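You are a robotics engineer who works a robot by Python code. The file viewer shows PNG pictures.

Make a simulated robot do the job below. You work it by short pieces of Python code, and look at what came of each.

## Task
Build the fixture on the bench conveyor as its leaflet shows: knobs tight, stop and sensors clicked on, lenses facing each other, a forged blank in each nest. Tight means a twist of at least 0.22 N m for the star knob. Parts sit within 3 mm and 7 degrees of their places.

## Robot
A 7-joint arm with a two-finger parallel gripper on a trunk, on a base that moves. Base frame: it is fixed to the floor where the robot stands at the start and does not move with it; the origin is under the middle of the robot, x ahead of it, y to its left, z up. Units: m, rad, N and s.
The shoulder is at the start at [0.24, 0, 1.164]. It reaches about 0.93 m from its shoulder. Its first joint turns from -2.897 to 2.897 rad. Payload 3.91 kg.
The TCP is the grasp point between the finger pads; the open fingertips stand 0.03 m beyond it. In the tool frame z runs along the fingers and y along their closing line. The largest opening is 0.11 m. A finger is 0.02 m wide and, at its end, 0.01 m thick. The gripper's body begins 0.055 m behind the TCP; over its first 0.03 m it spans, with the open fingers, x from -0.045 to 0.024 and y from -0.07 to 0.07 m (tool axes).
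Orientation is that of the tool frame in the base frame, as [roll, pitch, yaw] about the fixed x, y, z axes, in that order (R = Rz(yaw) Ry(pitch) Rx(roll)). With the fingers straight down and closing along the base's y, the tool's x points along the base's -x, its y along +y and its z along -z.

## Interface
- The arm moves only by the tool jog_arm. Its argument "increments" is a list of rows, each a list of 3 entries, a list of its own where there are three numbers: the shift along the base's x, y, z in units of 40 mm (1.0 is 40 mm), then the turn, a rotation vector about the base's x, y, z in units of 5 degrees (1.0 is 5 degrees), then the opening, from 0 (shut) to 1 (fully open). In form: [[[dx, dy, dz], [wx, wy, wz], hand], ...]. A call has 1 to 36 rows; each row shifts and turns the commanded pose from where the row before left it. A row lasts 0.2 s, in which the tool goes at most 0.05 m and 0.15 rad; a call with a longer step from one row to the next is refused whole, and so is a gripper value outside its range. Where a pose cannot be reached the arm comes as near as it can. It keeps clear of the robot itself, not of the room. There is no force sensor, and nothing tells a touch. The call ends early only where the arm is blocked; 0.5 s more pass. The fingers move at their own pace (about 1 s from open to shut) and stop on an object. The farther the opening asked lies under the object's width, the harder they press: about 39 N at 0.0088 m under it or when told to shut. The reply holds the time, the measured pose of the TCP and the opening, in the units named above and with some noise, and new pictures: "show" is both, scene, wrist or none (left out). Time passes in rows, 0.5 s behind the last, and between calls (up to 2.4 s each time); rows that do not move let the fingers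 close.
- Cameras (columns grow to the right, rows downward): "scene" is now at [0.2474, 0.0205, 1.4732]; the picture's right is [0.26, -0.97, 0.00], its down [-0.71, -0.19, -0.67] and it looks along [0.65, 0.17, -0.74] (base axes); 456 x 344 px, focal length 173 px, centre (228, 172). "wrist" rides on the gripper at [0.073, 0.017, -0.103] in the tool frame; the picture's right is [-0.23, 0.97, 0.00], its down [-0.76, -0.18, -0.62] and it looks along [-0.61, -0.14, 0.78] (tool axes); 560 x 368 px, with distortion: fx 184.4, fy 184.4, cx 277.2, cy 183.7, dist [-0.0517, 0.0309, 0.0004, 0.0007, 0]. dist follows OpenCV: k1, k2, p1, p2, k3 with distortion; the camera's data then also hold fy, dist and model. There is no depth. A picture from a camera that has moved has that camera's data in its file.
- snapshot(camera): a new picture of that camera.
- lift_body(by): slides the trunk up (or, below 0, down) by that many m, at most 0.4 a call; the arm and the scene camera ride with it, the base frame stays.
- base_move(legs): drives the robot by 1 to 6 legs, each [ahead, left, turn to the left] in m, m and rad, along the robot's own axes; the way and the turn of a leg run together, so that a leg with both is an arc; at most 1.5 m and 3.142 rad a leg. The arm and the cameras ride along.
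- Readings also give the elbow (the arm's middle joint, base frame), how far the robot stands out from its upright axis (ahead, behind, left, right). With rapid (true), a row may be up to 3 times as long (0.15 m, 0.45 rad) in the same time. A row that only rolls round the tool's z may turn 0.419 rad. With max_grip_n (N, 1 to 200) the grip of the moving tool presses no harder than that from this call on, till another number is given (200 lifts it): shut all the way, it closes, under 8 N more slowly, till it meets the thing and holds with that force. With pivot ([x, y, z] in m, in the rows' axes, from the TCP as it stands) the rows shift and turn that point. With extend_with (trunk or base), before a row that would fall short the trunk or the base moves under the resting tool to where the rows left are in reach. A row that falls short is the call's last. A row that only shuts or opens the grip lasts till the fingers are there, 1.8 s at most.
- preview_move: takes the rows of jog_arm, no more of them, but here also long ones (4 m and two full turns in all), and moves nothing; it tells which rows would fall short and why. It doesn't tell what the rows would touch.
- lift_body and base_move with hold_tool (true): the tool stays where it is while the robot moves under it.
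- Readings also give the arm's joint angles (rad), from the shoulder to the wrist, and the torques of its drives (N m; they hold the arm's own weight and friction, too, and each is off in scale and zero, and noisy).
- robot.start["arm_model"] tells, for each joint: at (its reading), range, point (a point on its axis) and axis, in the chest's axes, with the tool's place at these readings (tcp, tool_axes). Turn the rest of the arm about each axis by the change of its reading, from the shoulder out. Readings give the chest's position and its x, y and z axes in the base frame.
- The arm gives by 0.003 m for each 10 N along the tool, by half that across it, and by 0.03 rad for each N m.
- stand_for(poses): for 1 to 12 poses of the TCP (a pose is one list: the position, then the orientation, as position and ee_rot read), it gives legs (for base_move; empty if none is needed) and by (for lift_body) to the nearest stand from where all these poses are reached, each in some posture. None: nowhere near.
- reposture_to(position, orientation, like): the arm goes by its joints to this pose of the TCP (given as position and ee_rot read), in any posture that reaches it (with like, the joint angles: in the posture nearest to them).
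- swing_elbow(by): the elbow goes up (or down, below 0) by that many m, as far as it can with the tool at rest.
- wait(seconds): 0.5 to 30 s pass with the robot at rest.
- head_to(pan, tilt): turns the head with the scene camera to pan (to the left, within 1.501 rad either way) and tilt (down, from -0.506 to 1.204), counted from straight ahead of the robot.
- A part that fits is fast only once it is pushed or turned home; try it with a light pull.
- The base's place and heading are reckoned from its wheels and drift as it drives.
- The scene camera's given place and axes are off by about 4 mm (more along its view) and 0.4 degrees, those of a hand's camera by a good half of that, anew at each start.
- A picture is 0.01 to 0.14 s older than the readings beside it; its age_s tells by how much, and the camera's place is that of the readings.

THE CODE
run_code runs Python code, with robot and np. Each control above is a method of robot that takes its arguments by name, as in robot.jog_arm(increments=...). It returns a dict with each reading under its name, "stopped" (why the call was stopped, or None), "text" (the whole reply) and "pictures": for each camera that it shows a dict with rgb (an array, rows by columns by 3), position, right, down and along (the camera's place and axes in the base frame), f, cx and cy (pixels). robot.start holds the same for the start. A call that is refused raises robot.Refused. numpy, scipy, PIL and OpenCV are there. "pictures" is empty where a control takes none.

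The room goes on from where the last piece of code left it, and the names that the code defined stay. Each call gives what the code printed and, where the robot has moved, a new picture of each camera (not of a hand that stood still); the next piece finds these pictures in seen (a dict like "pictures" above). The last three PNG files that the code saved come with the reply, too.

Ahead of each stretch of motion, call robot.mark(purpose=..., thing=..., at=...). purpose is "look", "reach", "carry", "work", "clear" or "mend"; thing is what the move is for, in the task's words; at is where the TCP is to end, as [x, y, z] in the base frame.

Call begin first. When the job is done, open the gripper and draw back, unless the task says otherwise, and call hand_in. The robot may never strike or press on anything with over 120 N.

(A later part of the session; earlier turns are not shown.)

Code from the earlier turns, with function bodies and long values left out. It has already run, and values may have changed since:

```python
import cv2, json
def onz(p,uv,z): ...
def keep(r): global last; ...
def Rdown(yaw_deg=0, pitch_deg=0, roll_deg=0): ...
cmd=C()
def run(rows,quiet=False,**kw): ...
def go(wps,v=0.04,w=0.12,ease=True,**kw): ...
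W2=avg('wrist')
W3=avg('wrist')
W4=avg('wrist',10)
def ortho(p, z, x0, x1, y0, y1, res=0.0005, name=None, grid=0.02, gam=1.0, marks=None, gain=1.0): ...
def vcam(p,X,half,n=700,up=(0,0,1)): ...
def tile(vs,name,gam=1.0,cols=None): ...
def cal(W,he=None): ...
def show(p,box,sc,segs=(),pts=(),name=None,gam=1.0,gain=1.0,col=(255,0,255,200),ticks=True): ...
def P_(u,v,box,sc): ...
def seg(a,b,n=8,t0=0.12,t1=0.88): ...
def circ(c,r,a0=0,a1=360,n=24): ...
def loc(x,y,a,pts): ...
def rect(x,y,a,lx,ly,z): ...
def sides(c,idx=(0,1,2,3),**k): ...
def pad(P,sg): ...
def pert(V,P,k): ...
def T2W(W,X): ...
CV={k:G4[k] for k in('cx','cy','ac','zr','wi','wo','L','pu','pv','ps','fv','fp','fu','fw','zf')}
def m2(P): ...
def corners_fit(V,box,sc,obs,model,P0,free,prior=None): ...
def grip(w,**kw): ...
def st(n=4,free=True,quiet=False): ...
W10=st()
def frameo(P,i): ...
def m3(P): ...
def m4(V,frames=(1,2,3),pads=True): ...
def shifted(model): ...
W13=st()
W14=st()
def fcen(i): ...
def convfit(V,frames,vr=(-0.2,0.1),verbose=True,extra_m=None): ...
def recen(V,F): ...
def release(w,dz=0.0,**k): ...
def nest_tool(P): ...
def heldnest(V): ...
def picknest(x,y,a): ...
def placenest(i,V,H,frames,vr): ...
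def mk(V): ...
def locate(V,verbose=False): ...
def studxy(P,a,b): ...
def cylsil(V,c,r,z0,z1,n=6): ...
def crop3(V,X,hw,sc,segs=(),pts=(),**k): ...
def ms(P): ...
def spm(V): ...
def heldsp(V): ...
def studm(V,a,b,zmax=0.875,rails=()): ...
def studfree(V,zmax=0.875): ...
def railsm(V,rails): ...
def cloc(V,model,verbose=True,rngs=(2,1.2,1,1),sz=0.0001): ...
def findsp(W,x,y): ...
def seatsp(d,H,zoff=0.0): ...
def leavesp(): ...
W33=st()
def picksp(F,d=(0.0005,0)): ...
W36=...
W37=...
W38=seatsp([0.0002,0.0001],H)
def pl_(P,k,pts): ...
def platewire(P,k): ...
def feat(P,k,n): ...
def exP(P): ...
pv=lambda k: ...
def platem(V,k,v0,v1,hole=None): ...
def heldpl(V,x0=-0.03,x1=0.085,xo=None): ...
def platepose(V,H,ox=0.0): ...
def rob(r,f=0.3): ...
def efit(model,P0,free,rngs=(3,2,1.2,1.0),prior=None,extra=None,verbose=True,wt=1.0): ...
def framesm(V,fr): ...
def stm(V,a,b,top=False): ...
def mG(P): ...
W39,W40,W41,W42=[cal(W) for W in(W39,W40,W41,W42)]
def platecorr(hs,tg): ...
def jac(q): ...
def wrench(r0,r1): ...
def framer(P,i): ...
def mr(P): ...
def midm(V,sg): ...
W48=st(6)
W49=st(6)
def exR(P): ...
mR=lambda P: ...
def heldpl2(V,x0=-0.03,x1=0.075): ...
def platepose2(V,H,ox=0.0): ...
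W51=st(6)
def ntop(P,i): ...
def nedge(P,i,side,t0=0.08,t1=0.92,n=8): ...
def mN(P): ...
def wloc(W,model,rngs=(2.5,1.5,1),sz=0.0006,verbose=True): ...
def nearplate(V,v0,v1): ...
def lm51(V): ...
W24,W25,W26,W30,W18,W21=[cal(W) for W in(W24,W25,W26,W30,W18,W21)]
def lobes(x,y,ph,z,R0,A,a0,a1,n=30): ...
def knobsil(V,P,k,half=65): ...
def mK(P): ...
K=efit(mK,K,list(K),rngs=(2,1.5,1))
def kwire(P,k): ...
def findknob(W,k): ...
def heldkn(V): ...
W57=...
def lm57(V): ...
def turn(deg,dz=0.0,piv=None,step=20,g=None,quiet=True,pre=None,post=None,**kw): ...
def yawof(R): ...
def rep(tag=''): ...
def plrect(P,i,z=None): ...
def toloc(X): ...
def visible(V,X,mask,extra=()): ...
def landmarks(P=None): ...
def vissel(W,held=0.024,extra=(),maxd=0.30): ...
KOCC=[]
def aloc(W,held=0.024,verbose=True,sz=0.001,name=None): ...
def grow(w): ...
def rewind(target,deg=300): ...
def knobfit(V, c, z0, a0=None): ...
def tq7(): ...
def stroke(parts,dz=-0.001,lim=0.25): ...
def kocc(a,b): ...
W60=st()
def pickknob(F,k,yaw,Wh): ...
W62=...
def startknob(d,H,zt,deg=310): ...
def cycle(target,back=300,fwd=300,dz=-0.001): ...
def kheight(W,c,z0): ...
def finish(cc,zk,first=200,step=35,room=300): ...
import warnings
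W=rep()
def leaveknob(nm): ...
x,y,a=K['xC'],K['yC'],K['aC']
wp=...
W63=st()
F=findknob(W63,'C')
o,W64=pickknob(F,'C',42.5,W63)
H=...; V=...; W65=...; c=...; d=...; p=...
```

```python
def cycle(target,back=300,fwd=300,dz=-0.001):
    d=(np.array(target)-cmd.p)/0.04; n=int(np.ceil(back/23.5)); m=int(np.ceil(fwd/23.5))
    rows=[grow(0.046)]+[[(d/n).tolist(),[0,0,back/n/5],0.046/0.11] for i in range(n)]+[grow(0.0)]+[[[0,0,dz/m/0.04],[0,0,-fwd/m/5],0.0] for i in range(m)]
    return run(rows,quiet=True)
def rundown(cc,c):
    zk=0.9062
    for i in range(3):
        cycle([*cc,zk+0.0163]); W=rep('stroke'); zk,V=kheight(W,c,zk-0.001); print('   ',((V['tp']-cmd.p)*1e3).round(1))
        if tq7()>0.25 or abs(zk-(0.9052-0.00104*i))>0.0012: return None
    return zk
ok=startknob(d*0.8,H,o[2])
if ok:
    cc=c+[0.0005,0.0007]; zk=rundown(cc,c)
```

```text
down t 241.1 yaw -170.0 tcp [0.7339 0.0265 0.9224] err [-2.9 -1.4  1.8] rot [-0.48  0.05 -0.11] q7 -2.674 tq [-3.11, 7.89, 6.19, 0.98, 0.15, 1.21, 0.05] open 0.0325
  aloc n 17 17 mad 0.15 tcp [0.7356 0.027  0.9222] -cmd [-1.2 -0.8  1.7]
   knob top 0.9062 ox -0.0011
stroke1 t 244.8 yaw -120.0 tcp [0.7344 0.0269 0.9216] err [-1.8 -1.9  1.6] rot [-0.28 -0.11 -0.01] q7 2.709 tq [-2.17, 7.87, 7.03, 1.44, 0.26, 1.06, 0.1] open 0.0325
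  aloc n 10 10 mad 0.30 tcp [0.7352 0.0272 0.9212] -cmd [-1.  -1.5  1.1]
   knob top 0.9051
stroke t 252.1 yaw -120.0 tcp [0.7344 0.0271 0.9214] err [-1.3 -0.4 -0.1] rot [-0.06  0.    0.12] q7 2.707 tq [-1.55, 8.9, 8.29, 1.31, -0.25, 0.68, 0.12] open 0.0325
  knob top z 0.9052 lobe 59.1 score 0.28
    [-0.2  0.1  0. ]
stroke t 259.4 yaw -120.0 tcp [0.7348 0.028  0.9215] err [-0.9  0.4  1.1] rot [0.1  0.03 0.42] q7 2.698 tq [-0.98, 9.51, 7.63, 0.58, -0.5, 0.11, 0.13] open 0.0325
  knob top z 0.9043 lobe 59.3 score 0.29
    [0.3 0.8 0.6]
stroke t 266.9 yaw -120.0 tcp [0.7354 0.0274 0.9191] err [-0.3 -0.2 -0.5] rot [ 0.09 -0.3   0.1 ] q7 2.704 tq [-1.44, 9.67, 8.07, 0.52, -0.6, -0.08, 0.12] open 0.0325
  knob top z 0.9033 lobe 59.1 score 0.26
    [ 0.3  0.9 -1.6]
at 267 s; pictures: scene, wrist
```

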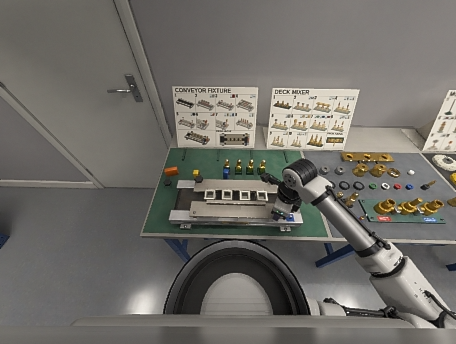

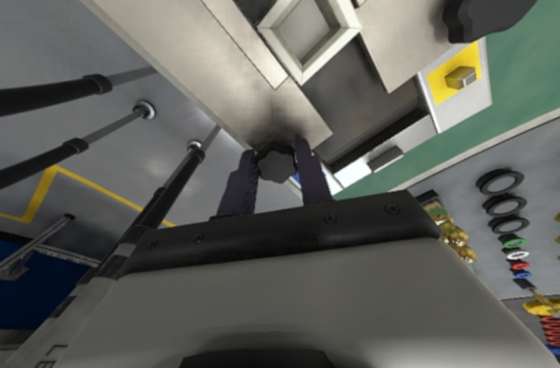

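```python
def finish(cc,zk,first=245,step=25):
    cycle([*cc,zk+0.0160],300,first,dz=-0.0005); W=rep('last'); done=first
    while tq7()<0.47 and last['joint angles'][6]<2.95-np.radians(6):
        d=min(step if tq7()<0.25 else 12,np.degrees(2.95-last['joint angles'][6])); turn(-d,0,step=12.5); done+=d; W=rep('more %d'%done)
    return W
W=finish(cc-[0,0.0004],zk); zk,V=kheight(W,c,0.9028); print(yawof(V['tR'])%60)
```

```text
last t 273.7 yaw -65.0 tcp [0.7343 0.0279 0.9174] err [-1.4  0.7 -1.4] rot [0.14 0.15 0.72] q7 1.747 tq [-1.12, 9.78, 10.01, 0.37, -1.08, 0.8, 0.38] open 0.0325
more 257 t 274.4 yaw -77.0 tcp [0.7344 0.0282 0.9175] err [-1.3  1.  -1.3] rot [0.01 0.1  0.79] q7 1.953 tq [-2.03, 10.28, 10.33, 0.74, -0.73, 0.84, 0.52] open 0.0325
  knob top z 0.9022 lobe 44.6 score 0.33
43.89775492121504
at 274 s; pictures: scene, wrist
```

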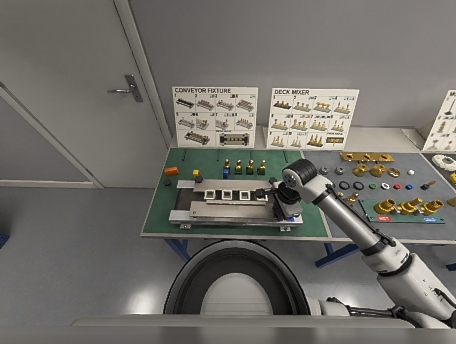

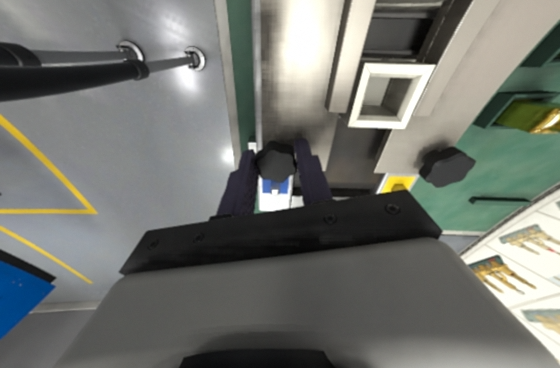

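```python
KOCC.append(kocc(-1,-1))
p=leaveknob('third star knob')
x,y,a=K['xD'],K['yD'],K['aD']+120
robot.mark(purpose='reach',thing='fourth star knob',at=[x,y,0.839])
a=K['aD']+60
wp=[([p[0],p[1],0.948],Rdown(-68)),([0.80,0.18,0.962],Rdown(-5)),([x-0.012,y-0.03,0.94],Rdown(a-12)),([x,y,0.912],Rdown(a)),([x,y,0.88],None,None,0.025)]
# stop's place for clearance
W63=cal(W63); print(onz(W63,[P_(u,v,(170,40),4) for u,v in((415,57),(718,165),(675,266),(387,181))],0.846))
go(wp,w=0.145)
W66=st()
F=findknob(W66,'D')
show(W66,(170,40,390,220),4,kwire(F,'D'),name='a.png',gam=0.7);
```

```text
[[0.9744 0.4448 0.846 ]
 [0.9625 0.4967 0.846 ]
 [0.9789 0.5014 0.846 ]
 [0.9923 0.4492 0.846 ]]
t 280.4 pos [0.9208 0.4818 0.8782] err mm [ 1.7  0.8 -1.8] rot err deg [ 0.07 -0.08  0.18] open 0.0483
   q [0.274, 1.414, -1.623, 1.644, 1.412, -1.527, -0.354] tq [-1.82, 15.2, 9.75, 0.69, -0.03, -0.17, 0.1] elb [0.8152, 0.1363, 1.105] chz 1.1634
est [0.9198 0.4814 0.8789] cam-cmd [ 0.1 -0.3 -1.5] read-cmd [ 1.7  0.8 -1.8] rot [ 0.11 -0.02  0.21]
rms 0.13 n 48 | xD 0.9186(0.1), yD 0.4812(0.1), aD 36.59(1.15)
[-0.05, -0.1, 0.05]
at 280 s; pictures: scene, wrist, a.png
```

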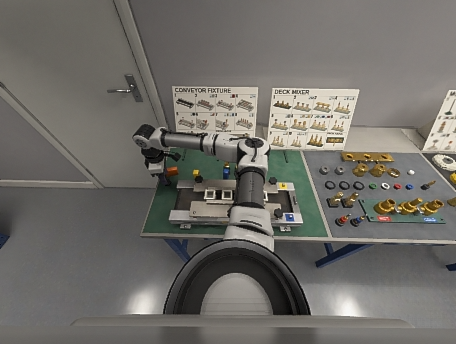

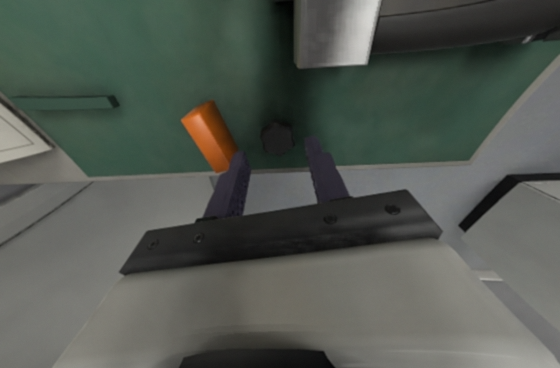

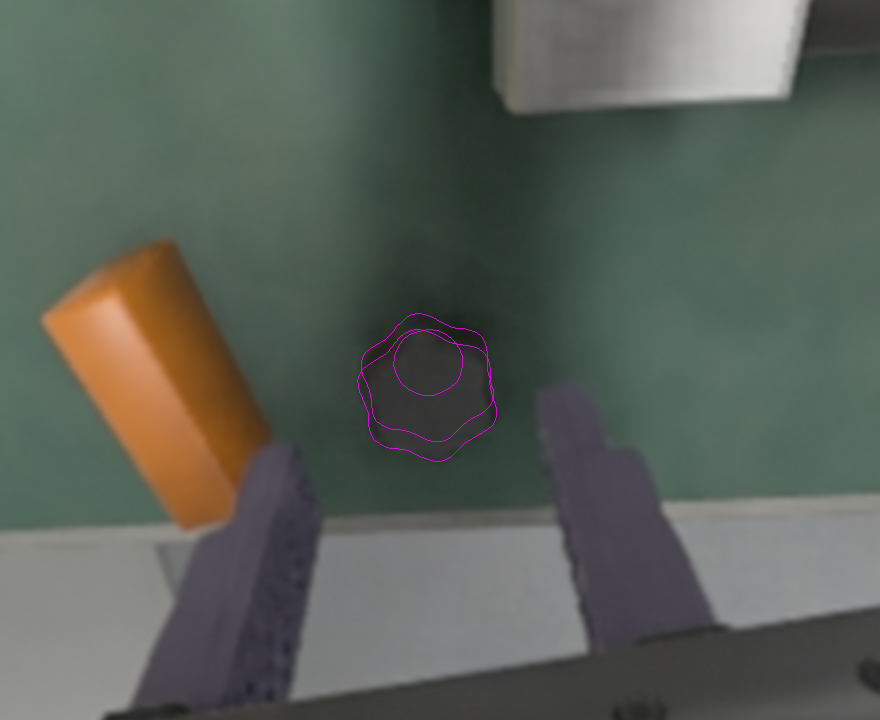

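```python
e=W66['tp']-cmd.p
x,y=F['xD']-0.6*e[0],F['yD']-0.6*e[1]
go([([x,y,0.876],Rdown(135)),([x,y,0.862],Rdown(157.5)),([x,y,0.839],None,None,0.018)],w=0.145,quiet=True)
W=st(quiet=True); F2=findknob(W,'D')
o=W['tR'].T@(np.array([F2['xD'],F2['yD'],K['kz']])-W['tp']); print('in tool',o)
assert np.abs(o[:2]).max()<0.004
grip(0.0,quiet=True); print(last['opening']); W67=st(quiet=True)
H=efit(heldkn(W67),dict(ox=o[0],oy=0,a=0,zt=o[2]),['ox','oy','a'],rngs=(2,1.2,1)); print(H['_res'])
c=studxy(CV,-1,1); p=cmd.p.copy(); Y0=248
c2=c-(Rdown(Y0)@[H['ox'],0,0])[:2]+[0.0008,0.0005]
robot.mark(purpose='carry',thing='fourth star knob',at=[*c,0.925])
go([([p[0],p[1],0.90],None),([0.90,0.465,0.955],Rdown(170)),([*(c2+[0.02,0.018]),0.962],Rdown(Y0-10)),([*c2,0.952],Rdown(Y0)),([*c2,0.941],None,None,0.02)],w=0.145)
W68=st()
H=efit(heldkn(W68),H,['ox','oy','a'],rngs=(1.5,1)); print(H['_res'])
V=aloc(W68,name='a.png'); d=c-T2W(V,[H['ox'],0,0.038])[:2]; print(d*1e3,last['joint angles'])
```

```text
rms 0.18 n 42 | xD 0.9179(0.1), yD 0.4805(0.1), aD 36.99(1.10)
[-0.14, 0.02, 0.16]
in tool [-0.0006  0.0009  0.017 ]
0.0326
rms 0.17 n 28 | ox -0.0011(0.1), oy 0.0001(0.2), a 0.53(1.36)
[-0.15, -0.19]
t 286.9 pos [0.7412 0.3284 0.9418] err mm [-1.  -0.   0.8] rot err deg [0.06 0.14 0.35] open 0.0326
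   q [0.792, 1.538, -1.616, 2.457, 1.518, -1.567, -2.672] tq [-0.99, 9.62, 7.96, 0.22, 0.08, 0.05, 0.1] elb [0.7411, -0.0317, 1.1477] chz 1.1626
est [0.742  0.3282 0.941 ] cam-cmd [ 0.  -1.4 -0.5] read-cmd [-1.  -0.   0.8] rot [0.02 0.23 0.41]
rms 0.18 n 44 | ox -0.0010(0.1), oy 0.0002(0.3), a -0.02(1.60)
[-0.43, -0.42]
  aloc n 12 12 mad 0.20 tcp [0.7431 0.3291 0.9412] -cmd [0.9 0.7 0.2]
[-1.5569 -1.2792] [0.792, 1.538, -1.616, 2.457, 1.518, -1.567, -2.672]
at 287 s; pictures: scene, wrist, a.png
```

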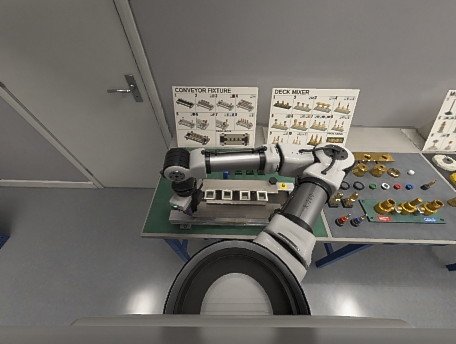

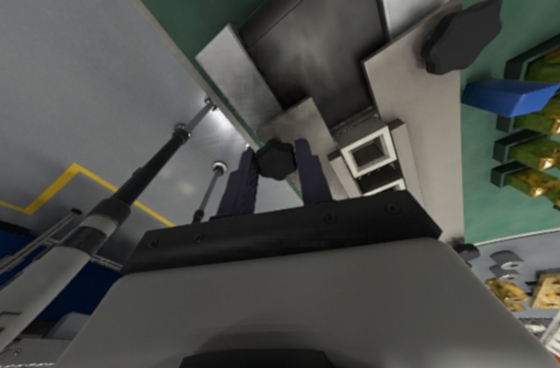

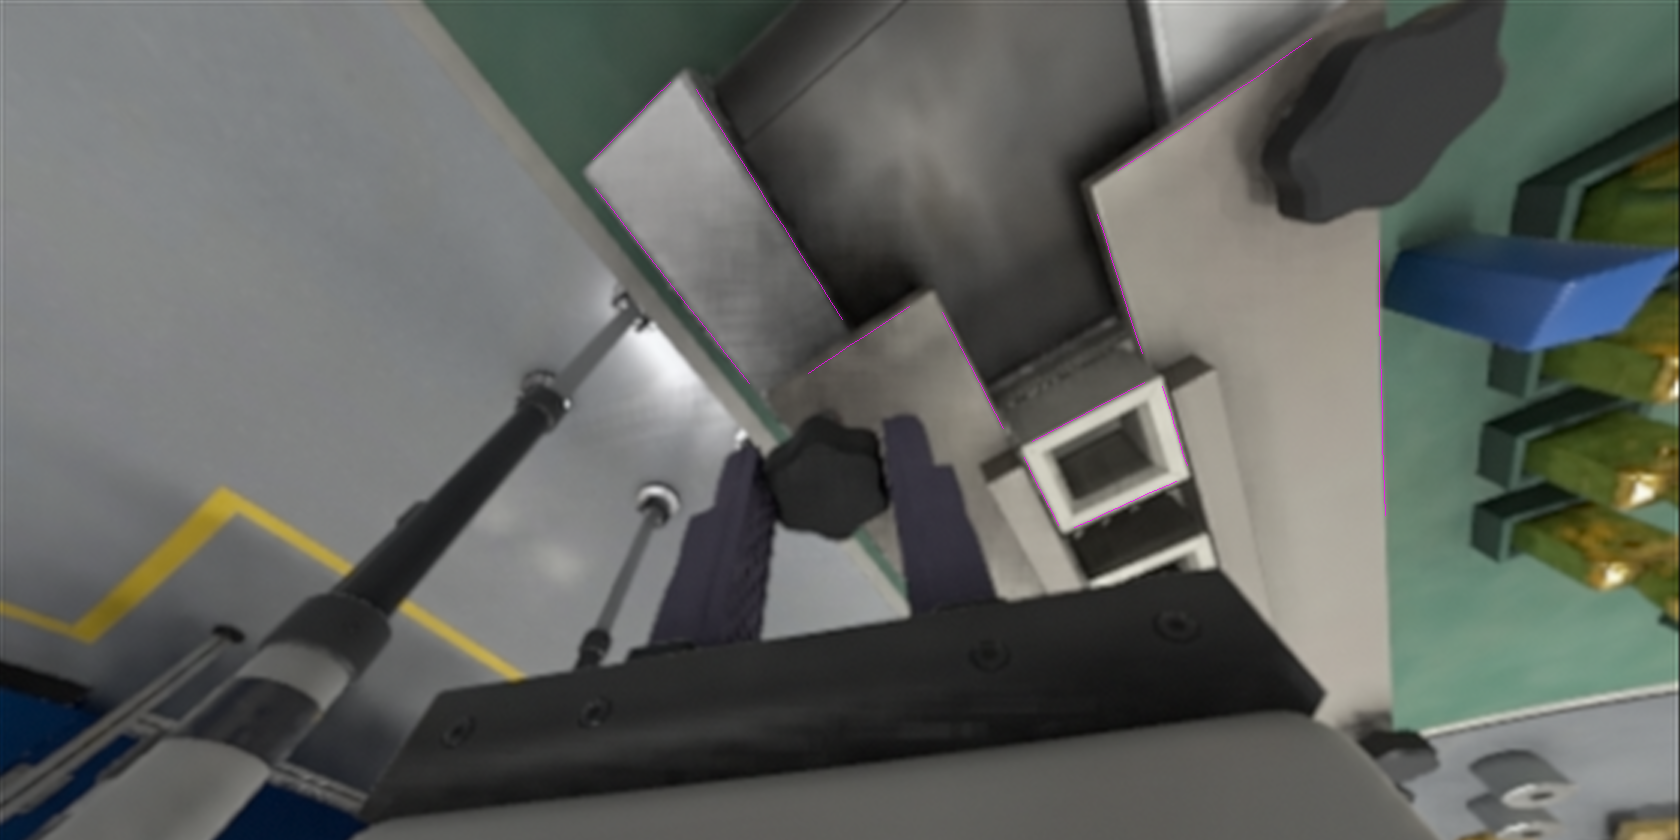

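```python
import inspect
print(c,d,o,cmd.p,yawof(cmd.R),cmd.g)
```

```text
[0.741  0.3269] [-0.0016 -0.0013] [-0.0006  0.0009  0.017 ] [0.7422 0.3284 0.941 ] -112.00000000000003 0.0
at 287 s; pictures: none, as the robot has not moved
```

```python
robot.mark(purpose='carry',thing='fourth star knob',at=[float(c[0]),float(c[1]),0.921])
ok=startknob(d*0.8,H,o[2]); print(ok, cmd.p, last['joint angles'])
```

```text
down t 288.0 yaw -112.0 tcp [0.7399 0.3263 0.9243] err [-1.  -1.1  2.8] rot [-0.03  0.21  0.34] q7 -2.672 tq [-0.75, 9.08, 6.4, -0.61, -0.6, 0.24, 0.03] open 0.0326
  aloc n 12 12 mad 0.22 tcp [0.741  0.3278 0.9245] -cmd [0.1 0.3 3. ]
   knob top 0.9075 ox -0.0008
stroke1 t 291.5 yaw -62.0 tcp [0.7396 0.3269 0.9229] err [-0.4 -0.5  1.9] rot [-0.17  0.1   0.17] q7 2.724 tq [-1.67, 9.57, 7.21, 0.27, -0.84, 0.49, 0.13] open 0.0326
  aloc n 8 8 mad 0.10 tcp [0.7406 0.3282 0.9234] -cmd [0.5 0.8 2.5]
   knob top 0.9065
True [0.7401 0.3274 0.921 ] [0.805, 1.356, -1.616, 2.459, 1.403, -1.71, 2.724]
at 291 s; pictures: scene, wrist
```

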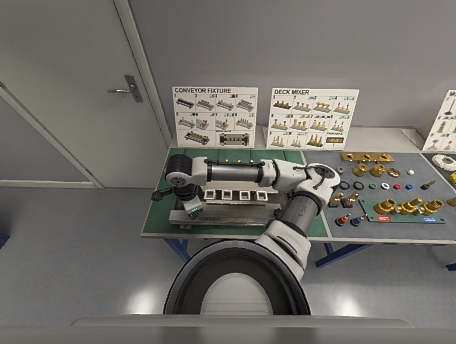

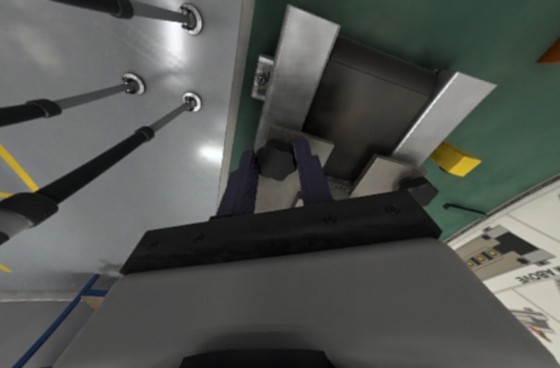

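```python
cc=c+[-0.0003,-0.0003]
robot.mark(purpose='work',thing='fourth star knob',at=[float(cc[0]),float(cc[1]),0.919])
zk=rundown(cc,c); print(zk)
```

```text
stroke t 298.7 yaw -62.0 tcp [0.7396 0.3267 0.9226] err [-1.1  0.   1.1] rot [0.1  0.05 0.12] q7 2.719 tq [-0.43, 9.52, 8.15, 0.15, -0.48, -0.22, 0.14] open 0.0326
  knob top z 0.9049 lobe 57.5 score 0.26
    [0.  1.  1.2]
stroke t 305.8 yaw -62.0 tcp [0.7396 0.3271 0.921 ] err [-1.1  0.5  0.8] rot [ 0.1  -0.1   0.19] q7 2.721 tq [-0.16, 9.96, 7.29, 0.17, -0.56, -0.83, 0.12] open 0.0324
  knob top z 0.9044 lobe 58.1 score 0.29
    [-0.8  1.6  1.4]
stroke t 312.9 yaw -62.0 tcp [0.7408 0.3265 0.9198] err [ 0.1 -0.1  0.1] rot [ 0.12 -0.11 -0.04] q7 2.723 tq [-0.35, 9.44, 7.22, 0.13, -0.55, -0.33, 0.07] open 0.0324
  knob top z 0.9035 lobe 55.1 score 0.39
    [0.2 0.4 0.1]
0.9034510063278444
at 313 s; pictures: scene, wrist
```

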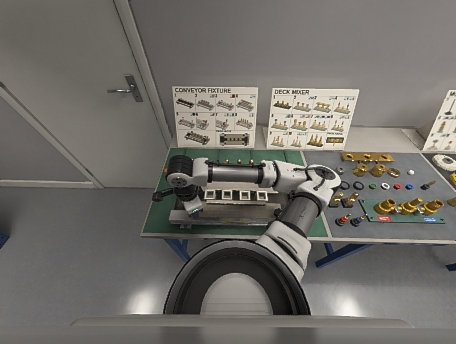

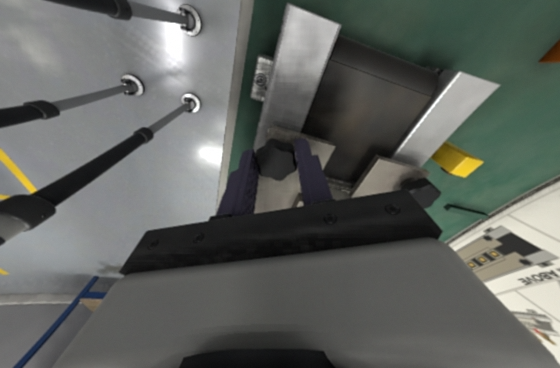

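```python
W=finish(cc,zk); z_,V=kheight(W,c,0.9028); print(z_,tq7(),last['joint angles'])
```

```text
last t 319.9 yaw -7.0 tcp [0.7394 0.3269 0.9182] err [-1.3  0.3 -0.8] rot [-0.08  0.16  0.56] q7 1.765 tq [-1.05, 11.3, 9.76, -1.07, -0.96, -0.37, 0.37] open 0.0324
more 257 t 320.6 yaw -19.0 tcp [0.7404 0.3265 0.9184] err [-0.2 -0.1 -0.5] rot [-0.01 -0.03  1.13] q7 1.962 tq [-0.13, 9.62, 9.46, -0.21, -0.48, 0.06, 0.64] open 0.0327
  knob top z 0.9014 lobe 40.1 score 0.72
0.9013932708143624 0.64 [0.808, 1.408, -1.649, 2.461, 1.407, -1.648, 1.962]
at 321 s; pictures: scene, wrist
```

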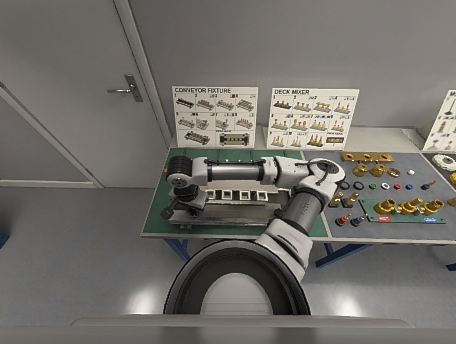

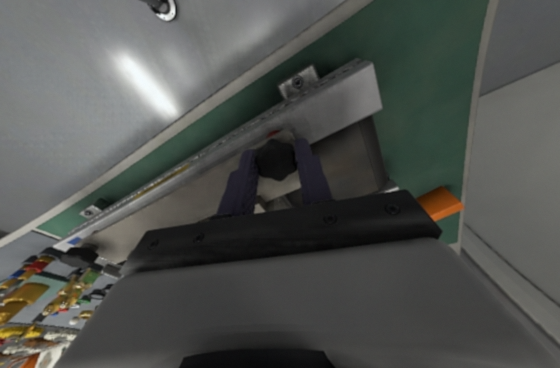

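```python
KOCC.append(kocc(-1,1)); W69=V
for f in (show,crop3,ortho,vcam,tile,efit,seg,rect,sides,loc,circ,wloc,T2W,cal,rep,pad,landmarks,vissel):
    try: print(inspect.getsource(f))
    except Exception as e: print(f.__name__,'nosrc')
names=[k for k in globals() if (k[0] in 'WVS') and k[1:].isdigit() and isinstance(globals()[k],dict) and 'rgb' in globals()[k]]
for k in names:
    v=globals()[k]; print(k, np.round(v['position'],3), np.round(v['along'],2), v['rgb'].shape)
```

```text
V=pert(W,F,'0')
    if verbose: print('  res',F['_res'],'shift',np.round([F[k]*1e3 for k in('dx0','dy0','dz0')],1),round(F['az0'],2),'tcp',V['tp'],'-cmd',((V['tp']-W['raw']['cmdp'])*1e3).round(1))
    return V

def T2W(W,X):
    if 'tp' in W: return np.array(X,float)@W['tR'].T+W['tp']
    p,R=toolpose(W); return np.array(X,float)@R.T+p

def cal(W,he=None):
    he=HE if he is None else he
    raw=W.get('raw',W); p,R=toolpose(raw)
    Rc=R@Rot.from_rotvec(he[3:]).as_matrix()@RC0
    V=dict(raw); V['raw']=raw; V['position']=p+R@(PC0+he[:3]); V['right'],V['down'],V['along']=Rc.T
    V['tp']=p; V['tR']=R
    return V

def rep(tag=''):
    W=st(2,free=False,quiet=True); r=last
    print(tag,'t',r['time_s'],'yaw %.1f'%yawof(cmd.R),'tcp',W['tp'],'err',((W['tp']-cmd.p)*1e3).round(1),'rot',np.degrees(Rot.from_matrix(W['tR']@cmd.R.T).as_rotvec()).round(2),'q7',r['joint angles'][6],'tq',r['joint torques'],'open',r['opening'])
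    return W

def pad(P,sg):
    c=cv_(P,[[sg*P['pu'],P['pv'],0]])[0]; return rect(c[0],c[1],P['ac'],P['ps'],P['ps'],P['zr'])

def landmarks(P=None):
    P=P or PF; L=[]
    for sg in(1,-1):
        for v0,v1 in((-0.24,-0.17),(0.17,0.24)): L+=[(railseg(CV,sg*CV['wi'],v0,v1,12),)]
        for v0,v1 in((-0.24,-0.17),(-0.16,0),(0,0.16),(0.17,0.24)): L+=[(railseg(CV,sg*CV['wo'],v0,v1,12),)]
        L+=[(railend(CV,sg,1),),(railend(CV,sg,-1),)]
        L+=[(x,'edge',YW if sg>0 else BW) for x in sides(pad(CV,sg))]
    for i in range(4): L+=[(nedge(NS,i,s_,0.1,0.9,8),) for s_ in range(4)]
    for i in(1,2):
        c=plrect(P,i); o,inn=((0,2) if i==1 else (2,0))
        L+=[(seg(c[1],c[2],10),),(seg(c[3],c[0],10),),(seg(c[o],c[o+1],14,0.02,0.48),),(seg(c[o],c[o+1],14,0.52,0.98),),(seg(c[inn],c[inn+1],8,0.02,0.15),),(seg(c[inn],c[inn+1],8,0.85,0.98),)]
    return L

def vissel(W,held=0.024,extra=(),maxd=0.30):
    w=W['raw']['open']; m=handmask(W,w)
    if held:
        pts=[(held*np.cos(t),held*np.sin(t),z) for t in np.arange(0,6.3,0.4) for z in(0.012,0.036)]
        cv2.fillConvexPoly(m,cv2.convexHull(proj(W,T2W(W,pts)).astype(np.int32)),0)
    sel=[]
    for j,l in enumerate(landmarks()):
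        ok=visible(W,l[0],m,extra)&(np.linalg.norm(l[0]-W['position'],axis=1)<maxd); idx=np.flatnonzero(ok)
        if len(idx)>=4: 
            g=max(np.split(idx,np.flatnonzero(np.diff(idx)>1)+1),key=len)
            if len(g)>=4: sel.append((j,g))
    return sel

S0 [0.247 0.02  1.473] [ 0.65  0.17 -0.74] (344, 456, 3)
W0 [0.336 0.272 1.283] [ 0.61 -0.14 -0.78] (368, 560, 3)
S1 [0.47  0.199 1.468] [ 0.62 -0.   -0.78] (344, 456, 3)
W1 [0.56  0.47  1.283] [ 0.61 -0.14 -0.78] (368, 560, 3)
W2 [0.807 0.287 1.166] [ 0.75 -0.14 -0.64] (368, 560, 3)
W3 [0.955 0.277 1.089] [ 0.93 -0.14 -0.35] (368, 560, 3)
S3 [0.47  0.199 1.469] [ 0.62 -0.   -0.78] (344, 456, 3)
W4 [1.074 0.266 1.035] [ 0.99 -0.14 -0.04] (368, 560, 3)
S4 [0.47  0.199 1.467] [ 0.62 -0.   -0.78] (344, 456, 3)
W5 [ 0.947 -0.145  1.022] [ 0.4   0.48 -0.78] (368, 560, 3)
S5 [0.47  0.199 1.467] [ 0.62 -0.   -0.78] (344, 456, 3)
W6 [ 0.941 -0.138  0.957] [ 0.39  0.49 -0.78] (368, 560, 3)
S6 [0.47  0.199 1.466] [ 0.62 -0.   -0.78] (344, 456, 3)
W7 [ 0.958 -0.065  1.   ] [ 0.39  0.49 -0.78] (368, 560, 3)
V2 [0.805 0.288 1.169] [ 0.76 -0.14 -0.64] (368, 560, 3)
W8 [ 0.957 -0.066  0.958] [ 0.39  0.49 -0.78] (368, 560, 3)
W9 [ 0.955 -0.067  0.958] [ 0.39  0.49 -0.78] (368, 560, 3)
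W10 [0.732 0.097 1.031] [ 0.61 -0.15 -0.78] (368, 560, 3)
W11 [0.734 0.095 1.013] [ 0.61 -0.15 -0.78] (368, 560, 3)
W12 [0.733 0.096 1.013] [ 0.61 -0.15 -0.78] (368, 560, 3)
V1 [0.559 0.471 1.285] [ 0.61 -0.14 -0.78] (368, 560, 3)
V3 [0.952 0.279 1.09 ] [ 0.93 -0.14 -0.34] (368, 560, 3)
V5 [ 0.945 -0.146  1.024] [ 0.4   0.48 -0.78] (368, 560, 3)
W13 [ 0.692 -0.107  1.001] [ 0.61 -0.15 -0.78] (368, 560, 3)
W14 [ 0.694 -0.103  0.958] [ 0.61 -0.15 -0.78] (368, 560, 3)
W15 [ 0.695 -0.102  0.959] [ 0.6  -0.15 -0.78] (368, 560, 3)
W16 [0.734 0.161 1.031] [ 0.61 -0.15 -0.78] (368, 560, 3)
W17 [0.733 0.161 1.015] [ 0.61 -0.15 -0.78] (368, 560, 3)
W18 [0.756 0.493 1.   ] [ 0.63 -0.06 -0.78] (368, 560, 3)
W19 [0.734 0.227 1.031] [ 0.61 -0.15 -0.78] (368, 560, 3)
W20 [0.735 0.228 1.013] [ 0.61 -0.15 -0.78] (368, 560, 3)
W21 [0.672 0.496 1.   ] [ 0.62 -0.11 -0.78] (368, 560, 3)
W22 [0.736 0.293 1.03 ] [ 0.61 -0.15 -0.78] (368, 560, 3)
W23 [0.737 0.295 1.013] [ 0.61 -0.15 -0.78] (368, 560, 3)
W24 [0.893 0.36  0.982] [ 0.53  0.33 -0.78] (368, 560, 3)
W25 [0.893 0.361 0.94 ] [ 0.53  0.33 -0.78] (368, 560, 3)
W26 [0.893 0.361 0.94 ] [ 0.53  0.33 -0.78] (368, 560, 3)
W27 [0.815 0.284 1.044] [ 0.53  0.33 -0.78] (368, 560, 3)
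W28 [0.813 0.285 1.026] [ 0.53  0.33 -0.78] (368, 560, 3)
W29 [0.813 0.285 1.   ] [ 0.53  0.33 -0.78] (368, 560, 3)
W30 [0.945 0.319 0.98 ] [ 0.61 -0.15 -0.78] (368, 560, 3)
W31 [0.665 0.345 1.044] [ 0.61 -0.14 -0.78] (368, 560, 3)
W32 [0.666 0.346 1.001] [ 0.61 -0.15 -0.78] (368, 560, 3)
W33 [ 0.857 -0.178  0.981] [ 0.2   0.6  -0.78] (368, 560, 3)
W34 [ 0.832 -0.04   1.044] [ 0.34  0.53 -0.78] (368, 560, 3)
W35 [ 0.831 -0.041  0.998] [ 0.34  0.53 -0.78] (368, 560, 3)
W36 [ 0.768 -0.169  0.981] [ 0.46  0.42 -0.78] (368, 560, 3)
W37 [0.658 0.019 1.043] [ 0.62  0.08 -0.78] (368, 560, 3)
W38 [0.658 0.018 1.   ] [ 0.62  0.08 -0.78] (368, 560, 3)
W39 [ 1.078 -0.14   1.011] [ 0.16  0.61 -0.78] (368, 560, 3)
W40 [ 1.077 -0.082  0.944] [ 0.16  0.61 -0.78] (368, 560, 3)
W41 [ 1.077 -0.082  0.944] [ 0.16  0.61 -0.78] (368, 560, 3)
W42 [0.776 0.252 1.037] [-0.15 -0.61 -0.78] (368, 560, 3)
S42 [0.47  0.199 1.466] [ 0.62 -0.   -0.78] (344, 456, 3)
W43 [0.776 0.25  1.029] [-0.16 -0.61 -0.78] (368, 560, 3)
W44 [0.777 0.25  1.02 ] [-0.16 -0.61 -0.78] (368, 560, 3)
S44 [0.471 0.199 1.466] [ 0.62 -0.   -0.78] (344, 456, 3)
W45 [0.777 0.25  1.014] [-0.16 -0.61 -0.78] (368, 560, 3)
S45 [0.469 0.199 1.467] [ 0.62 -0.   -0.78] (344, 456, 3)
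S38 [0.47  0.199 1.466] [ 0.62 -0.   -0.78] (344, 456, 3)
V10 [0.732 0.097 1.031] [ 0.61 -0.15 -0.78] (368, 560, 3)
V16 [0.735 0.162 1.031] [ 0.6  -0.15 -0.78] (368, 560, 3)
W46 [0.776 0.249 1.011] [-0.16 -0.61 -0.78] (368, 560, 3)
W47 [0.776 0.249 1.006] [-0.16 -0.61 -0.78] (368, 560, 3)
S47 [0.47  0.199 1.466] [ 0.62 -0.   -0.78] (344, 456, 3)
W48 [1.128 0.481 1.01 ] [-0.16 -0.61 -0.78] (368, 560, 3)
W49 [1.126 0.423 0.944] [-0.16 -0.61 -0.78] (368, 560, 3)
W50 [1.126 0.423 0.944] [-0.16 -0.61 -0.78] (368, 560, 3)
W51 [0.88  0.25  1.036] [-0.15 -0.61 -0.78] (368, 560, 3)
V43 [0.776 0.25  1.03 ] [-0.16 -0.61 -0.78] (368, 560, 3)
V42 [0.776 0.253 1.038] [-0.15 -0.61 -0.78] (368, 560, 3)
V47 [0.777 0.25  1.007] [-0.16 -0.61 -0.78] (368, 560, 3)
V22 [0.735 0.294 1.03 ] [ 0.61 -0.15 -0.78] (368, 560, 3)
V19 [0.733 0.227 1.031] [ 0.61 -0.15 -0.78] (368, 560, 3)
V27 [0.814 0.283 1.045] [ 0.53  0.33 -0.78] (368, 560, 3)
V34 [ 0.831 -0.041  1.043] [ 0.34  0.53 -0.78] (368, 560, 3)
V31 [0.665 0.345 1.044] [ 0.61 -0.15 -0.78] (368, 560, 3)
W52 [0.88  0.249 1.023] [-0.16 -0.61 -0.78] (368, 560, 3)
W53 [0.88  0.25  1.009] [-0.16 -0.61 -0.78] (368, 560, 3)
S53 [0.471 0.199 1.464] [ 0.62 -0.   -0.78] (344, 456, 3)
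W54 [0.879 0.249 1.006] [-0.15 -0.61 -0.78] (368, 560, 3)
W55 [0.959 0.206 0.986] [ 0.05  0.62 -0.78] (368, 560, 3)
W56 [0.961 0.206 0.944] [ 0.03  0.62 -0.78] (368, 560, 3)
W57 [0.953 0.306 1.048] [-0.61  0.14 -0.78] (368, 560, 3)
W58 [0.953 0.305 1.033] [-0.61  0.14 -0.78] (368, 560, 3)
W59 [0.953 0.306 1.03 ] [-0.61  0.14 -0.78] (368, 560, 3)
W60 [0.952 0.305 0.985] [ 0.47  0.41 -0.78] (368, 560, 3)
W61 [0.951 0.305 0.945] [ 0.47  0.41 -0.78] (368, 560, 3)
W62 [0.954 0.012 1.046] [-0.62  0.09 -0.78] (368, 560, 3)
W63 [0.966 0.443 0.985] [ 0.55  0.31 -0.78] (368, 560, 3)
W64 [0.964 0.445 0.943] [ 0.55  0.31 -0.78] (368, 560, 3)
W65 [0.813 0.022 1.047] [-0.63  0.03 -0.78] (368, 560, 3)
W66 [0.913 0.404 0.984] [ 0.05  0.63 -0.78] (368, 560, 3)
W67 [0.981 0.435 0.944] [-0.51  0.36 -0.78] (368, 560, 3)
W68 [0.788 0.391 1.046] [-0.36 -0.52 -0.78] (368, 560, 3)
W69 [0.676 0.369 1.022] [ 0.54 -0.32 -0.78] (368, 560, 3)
at 321 s; pictures: none, as the robot has not moved
```

```python
from PIL import Image
Image.fromarray(cv2.resize(W4['rgb'].astype(np.uint8),None,fx=2.5,fy=2.5,interpolation=cv2.INTER_CUBIC)).save('leaf.png')
```

```text
at 321 s; pictures: leaf.png
```

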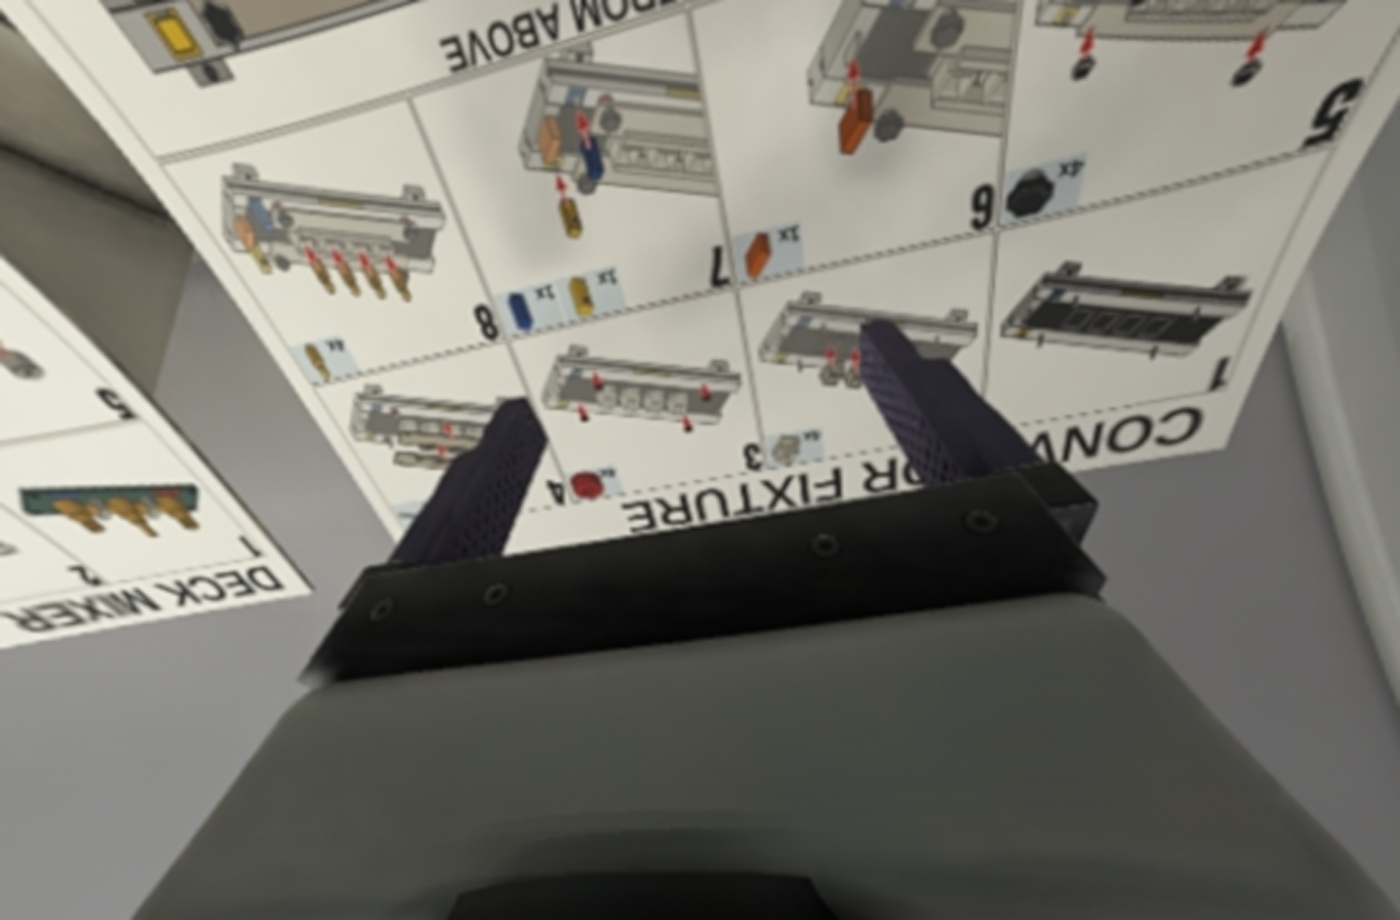

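```python
SP=[0.977,0.473,0.825]
vs=[vcam(cal(W),SP,0.05,400) for W in (W63,W48,W66,W57,W30,W24,W49,W67,W18,W2,W64,W60)]
tile(vs,'stop.png',0.8,4)
TB=[0.803,-0.058,0.868]
vs=[vcam(cal(W),TB,0.04,400) for W in (W13,W33,W37,W62,W65,W36,W10,W38,W42,W51,W14,W39)]
tile(vs,'tab.png',0.8,4)
a=cv2.resize(np.rot90(W3['rgb'],2)[100:368,80:500].astype(np.uint8),None,fx=3.5,fy=3.5,interpolation=cv2.INTER_CUBIC); Image.fromarray(a).save('leaf.png')
```

```text
at 321 s; pictures: stop.png, tab.png, leaf.png
```

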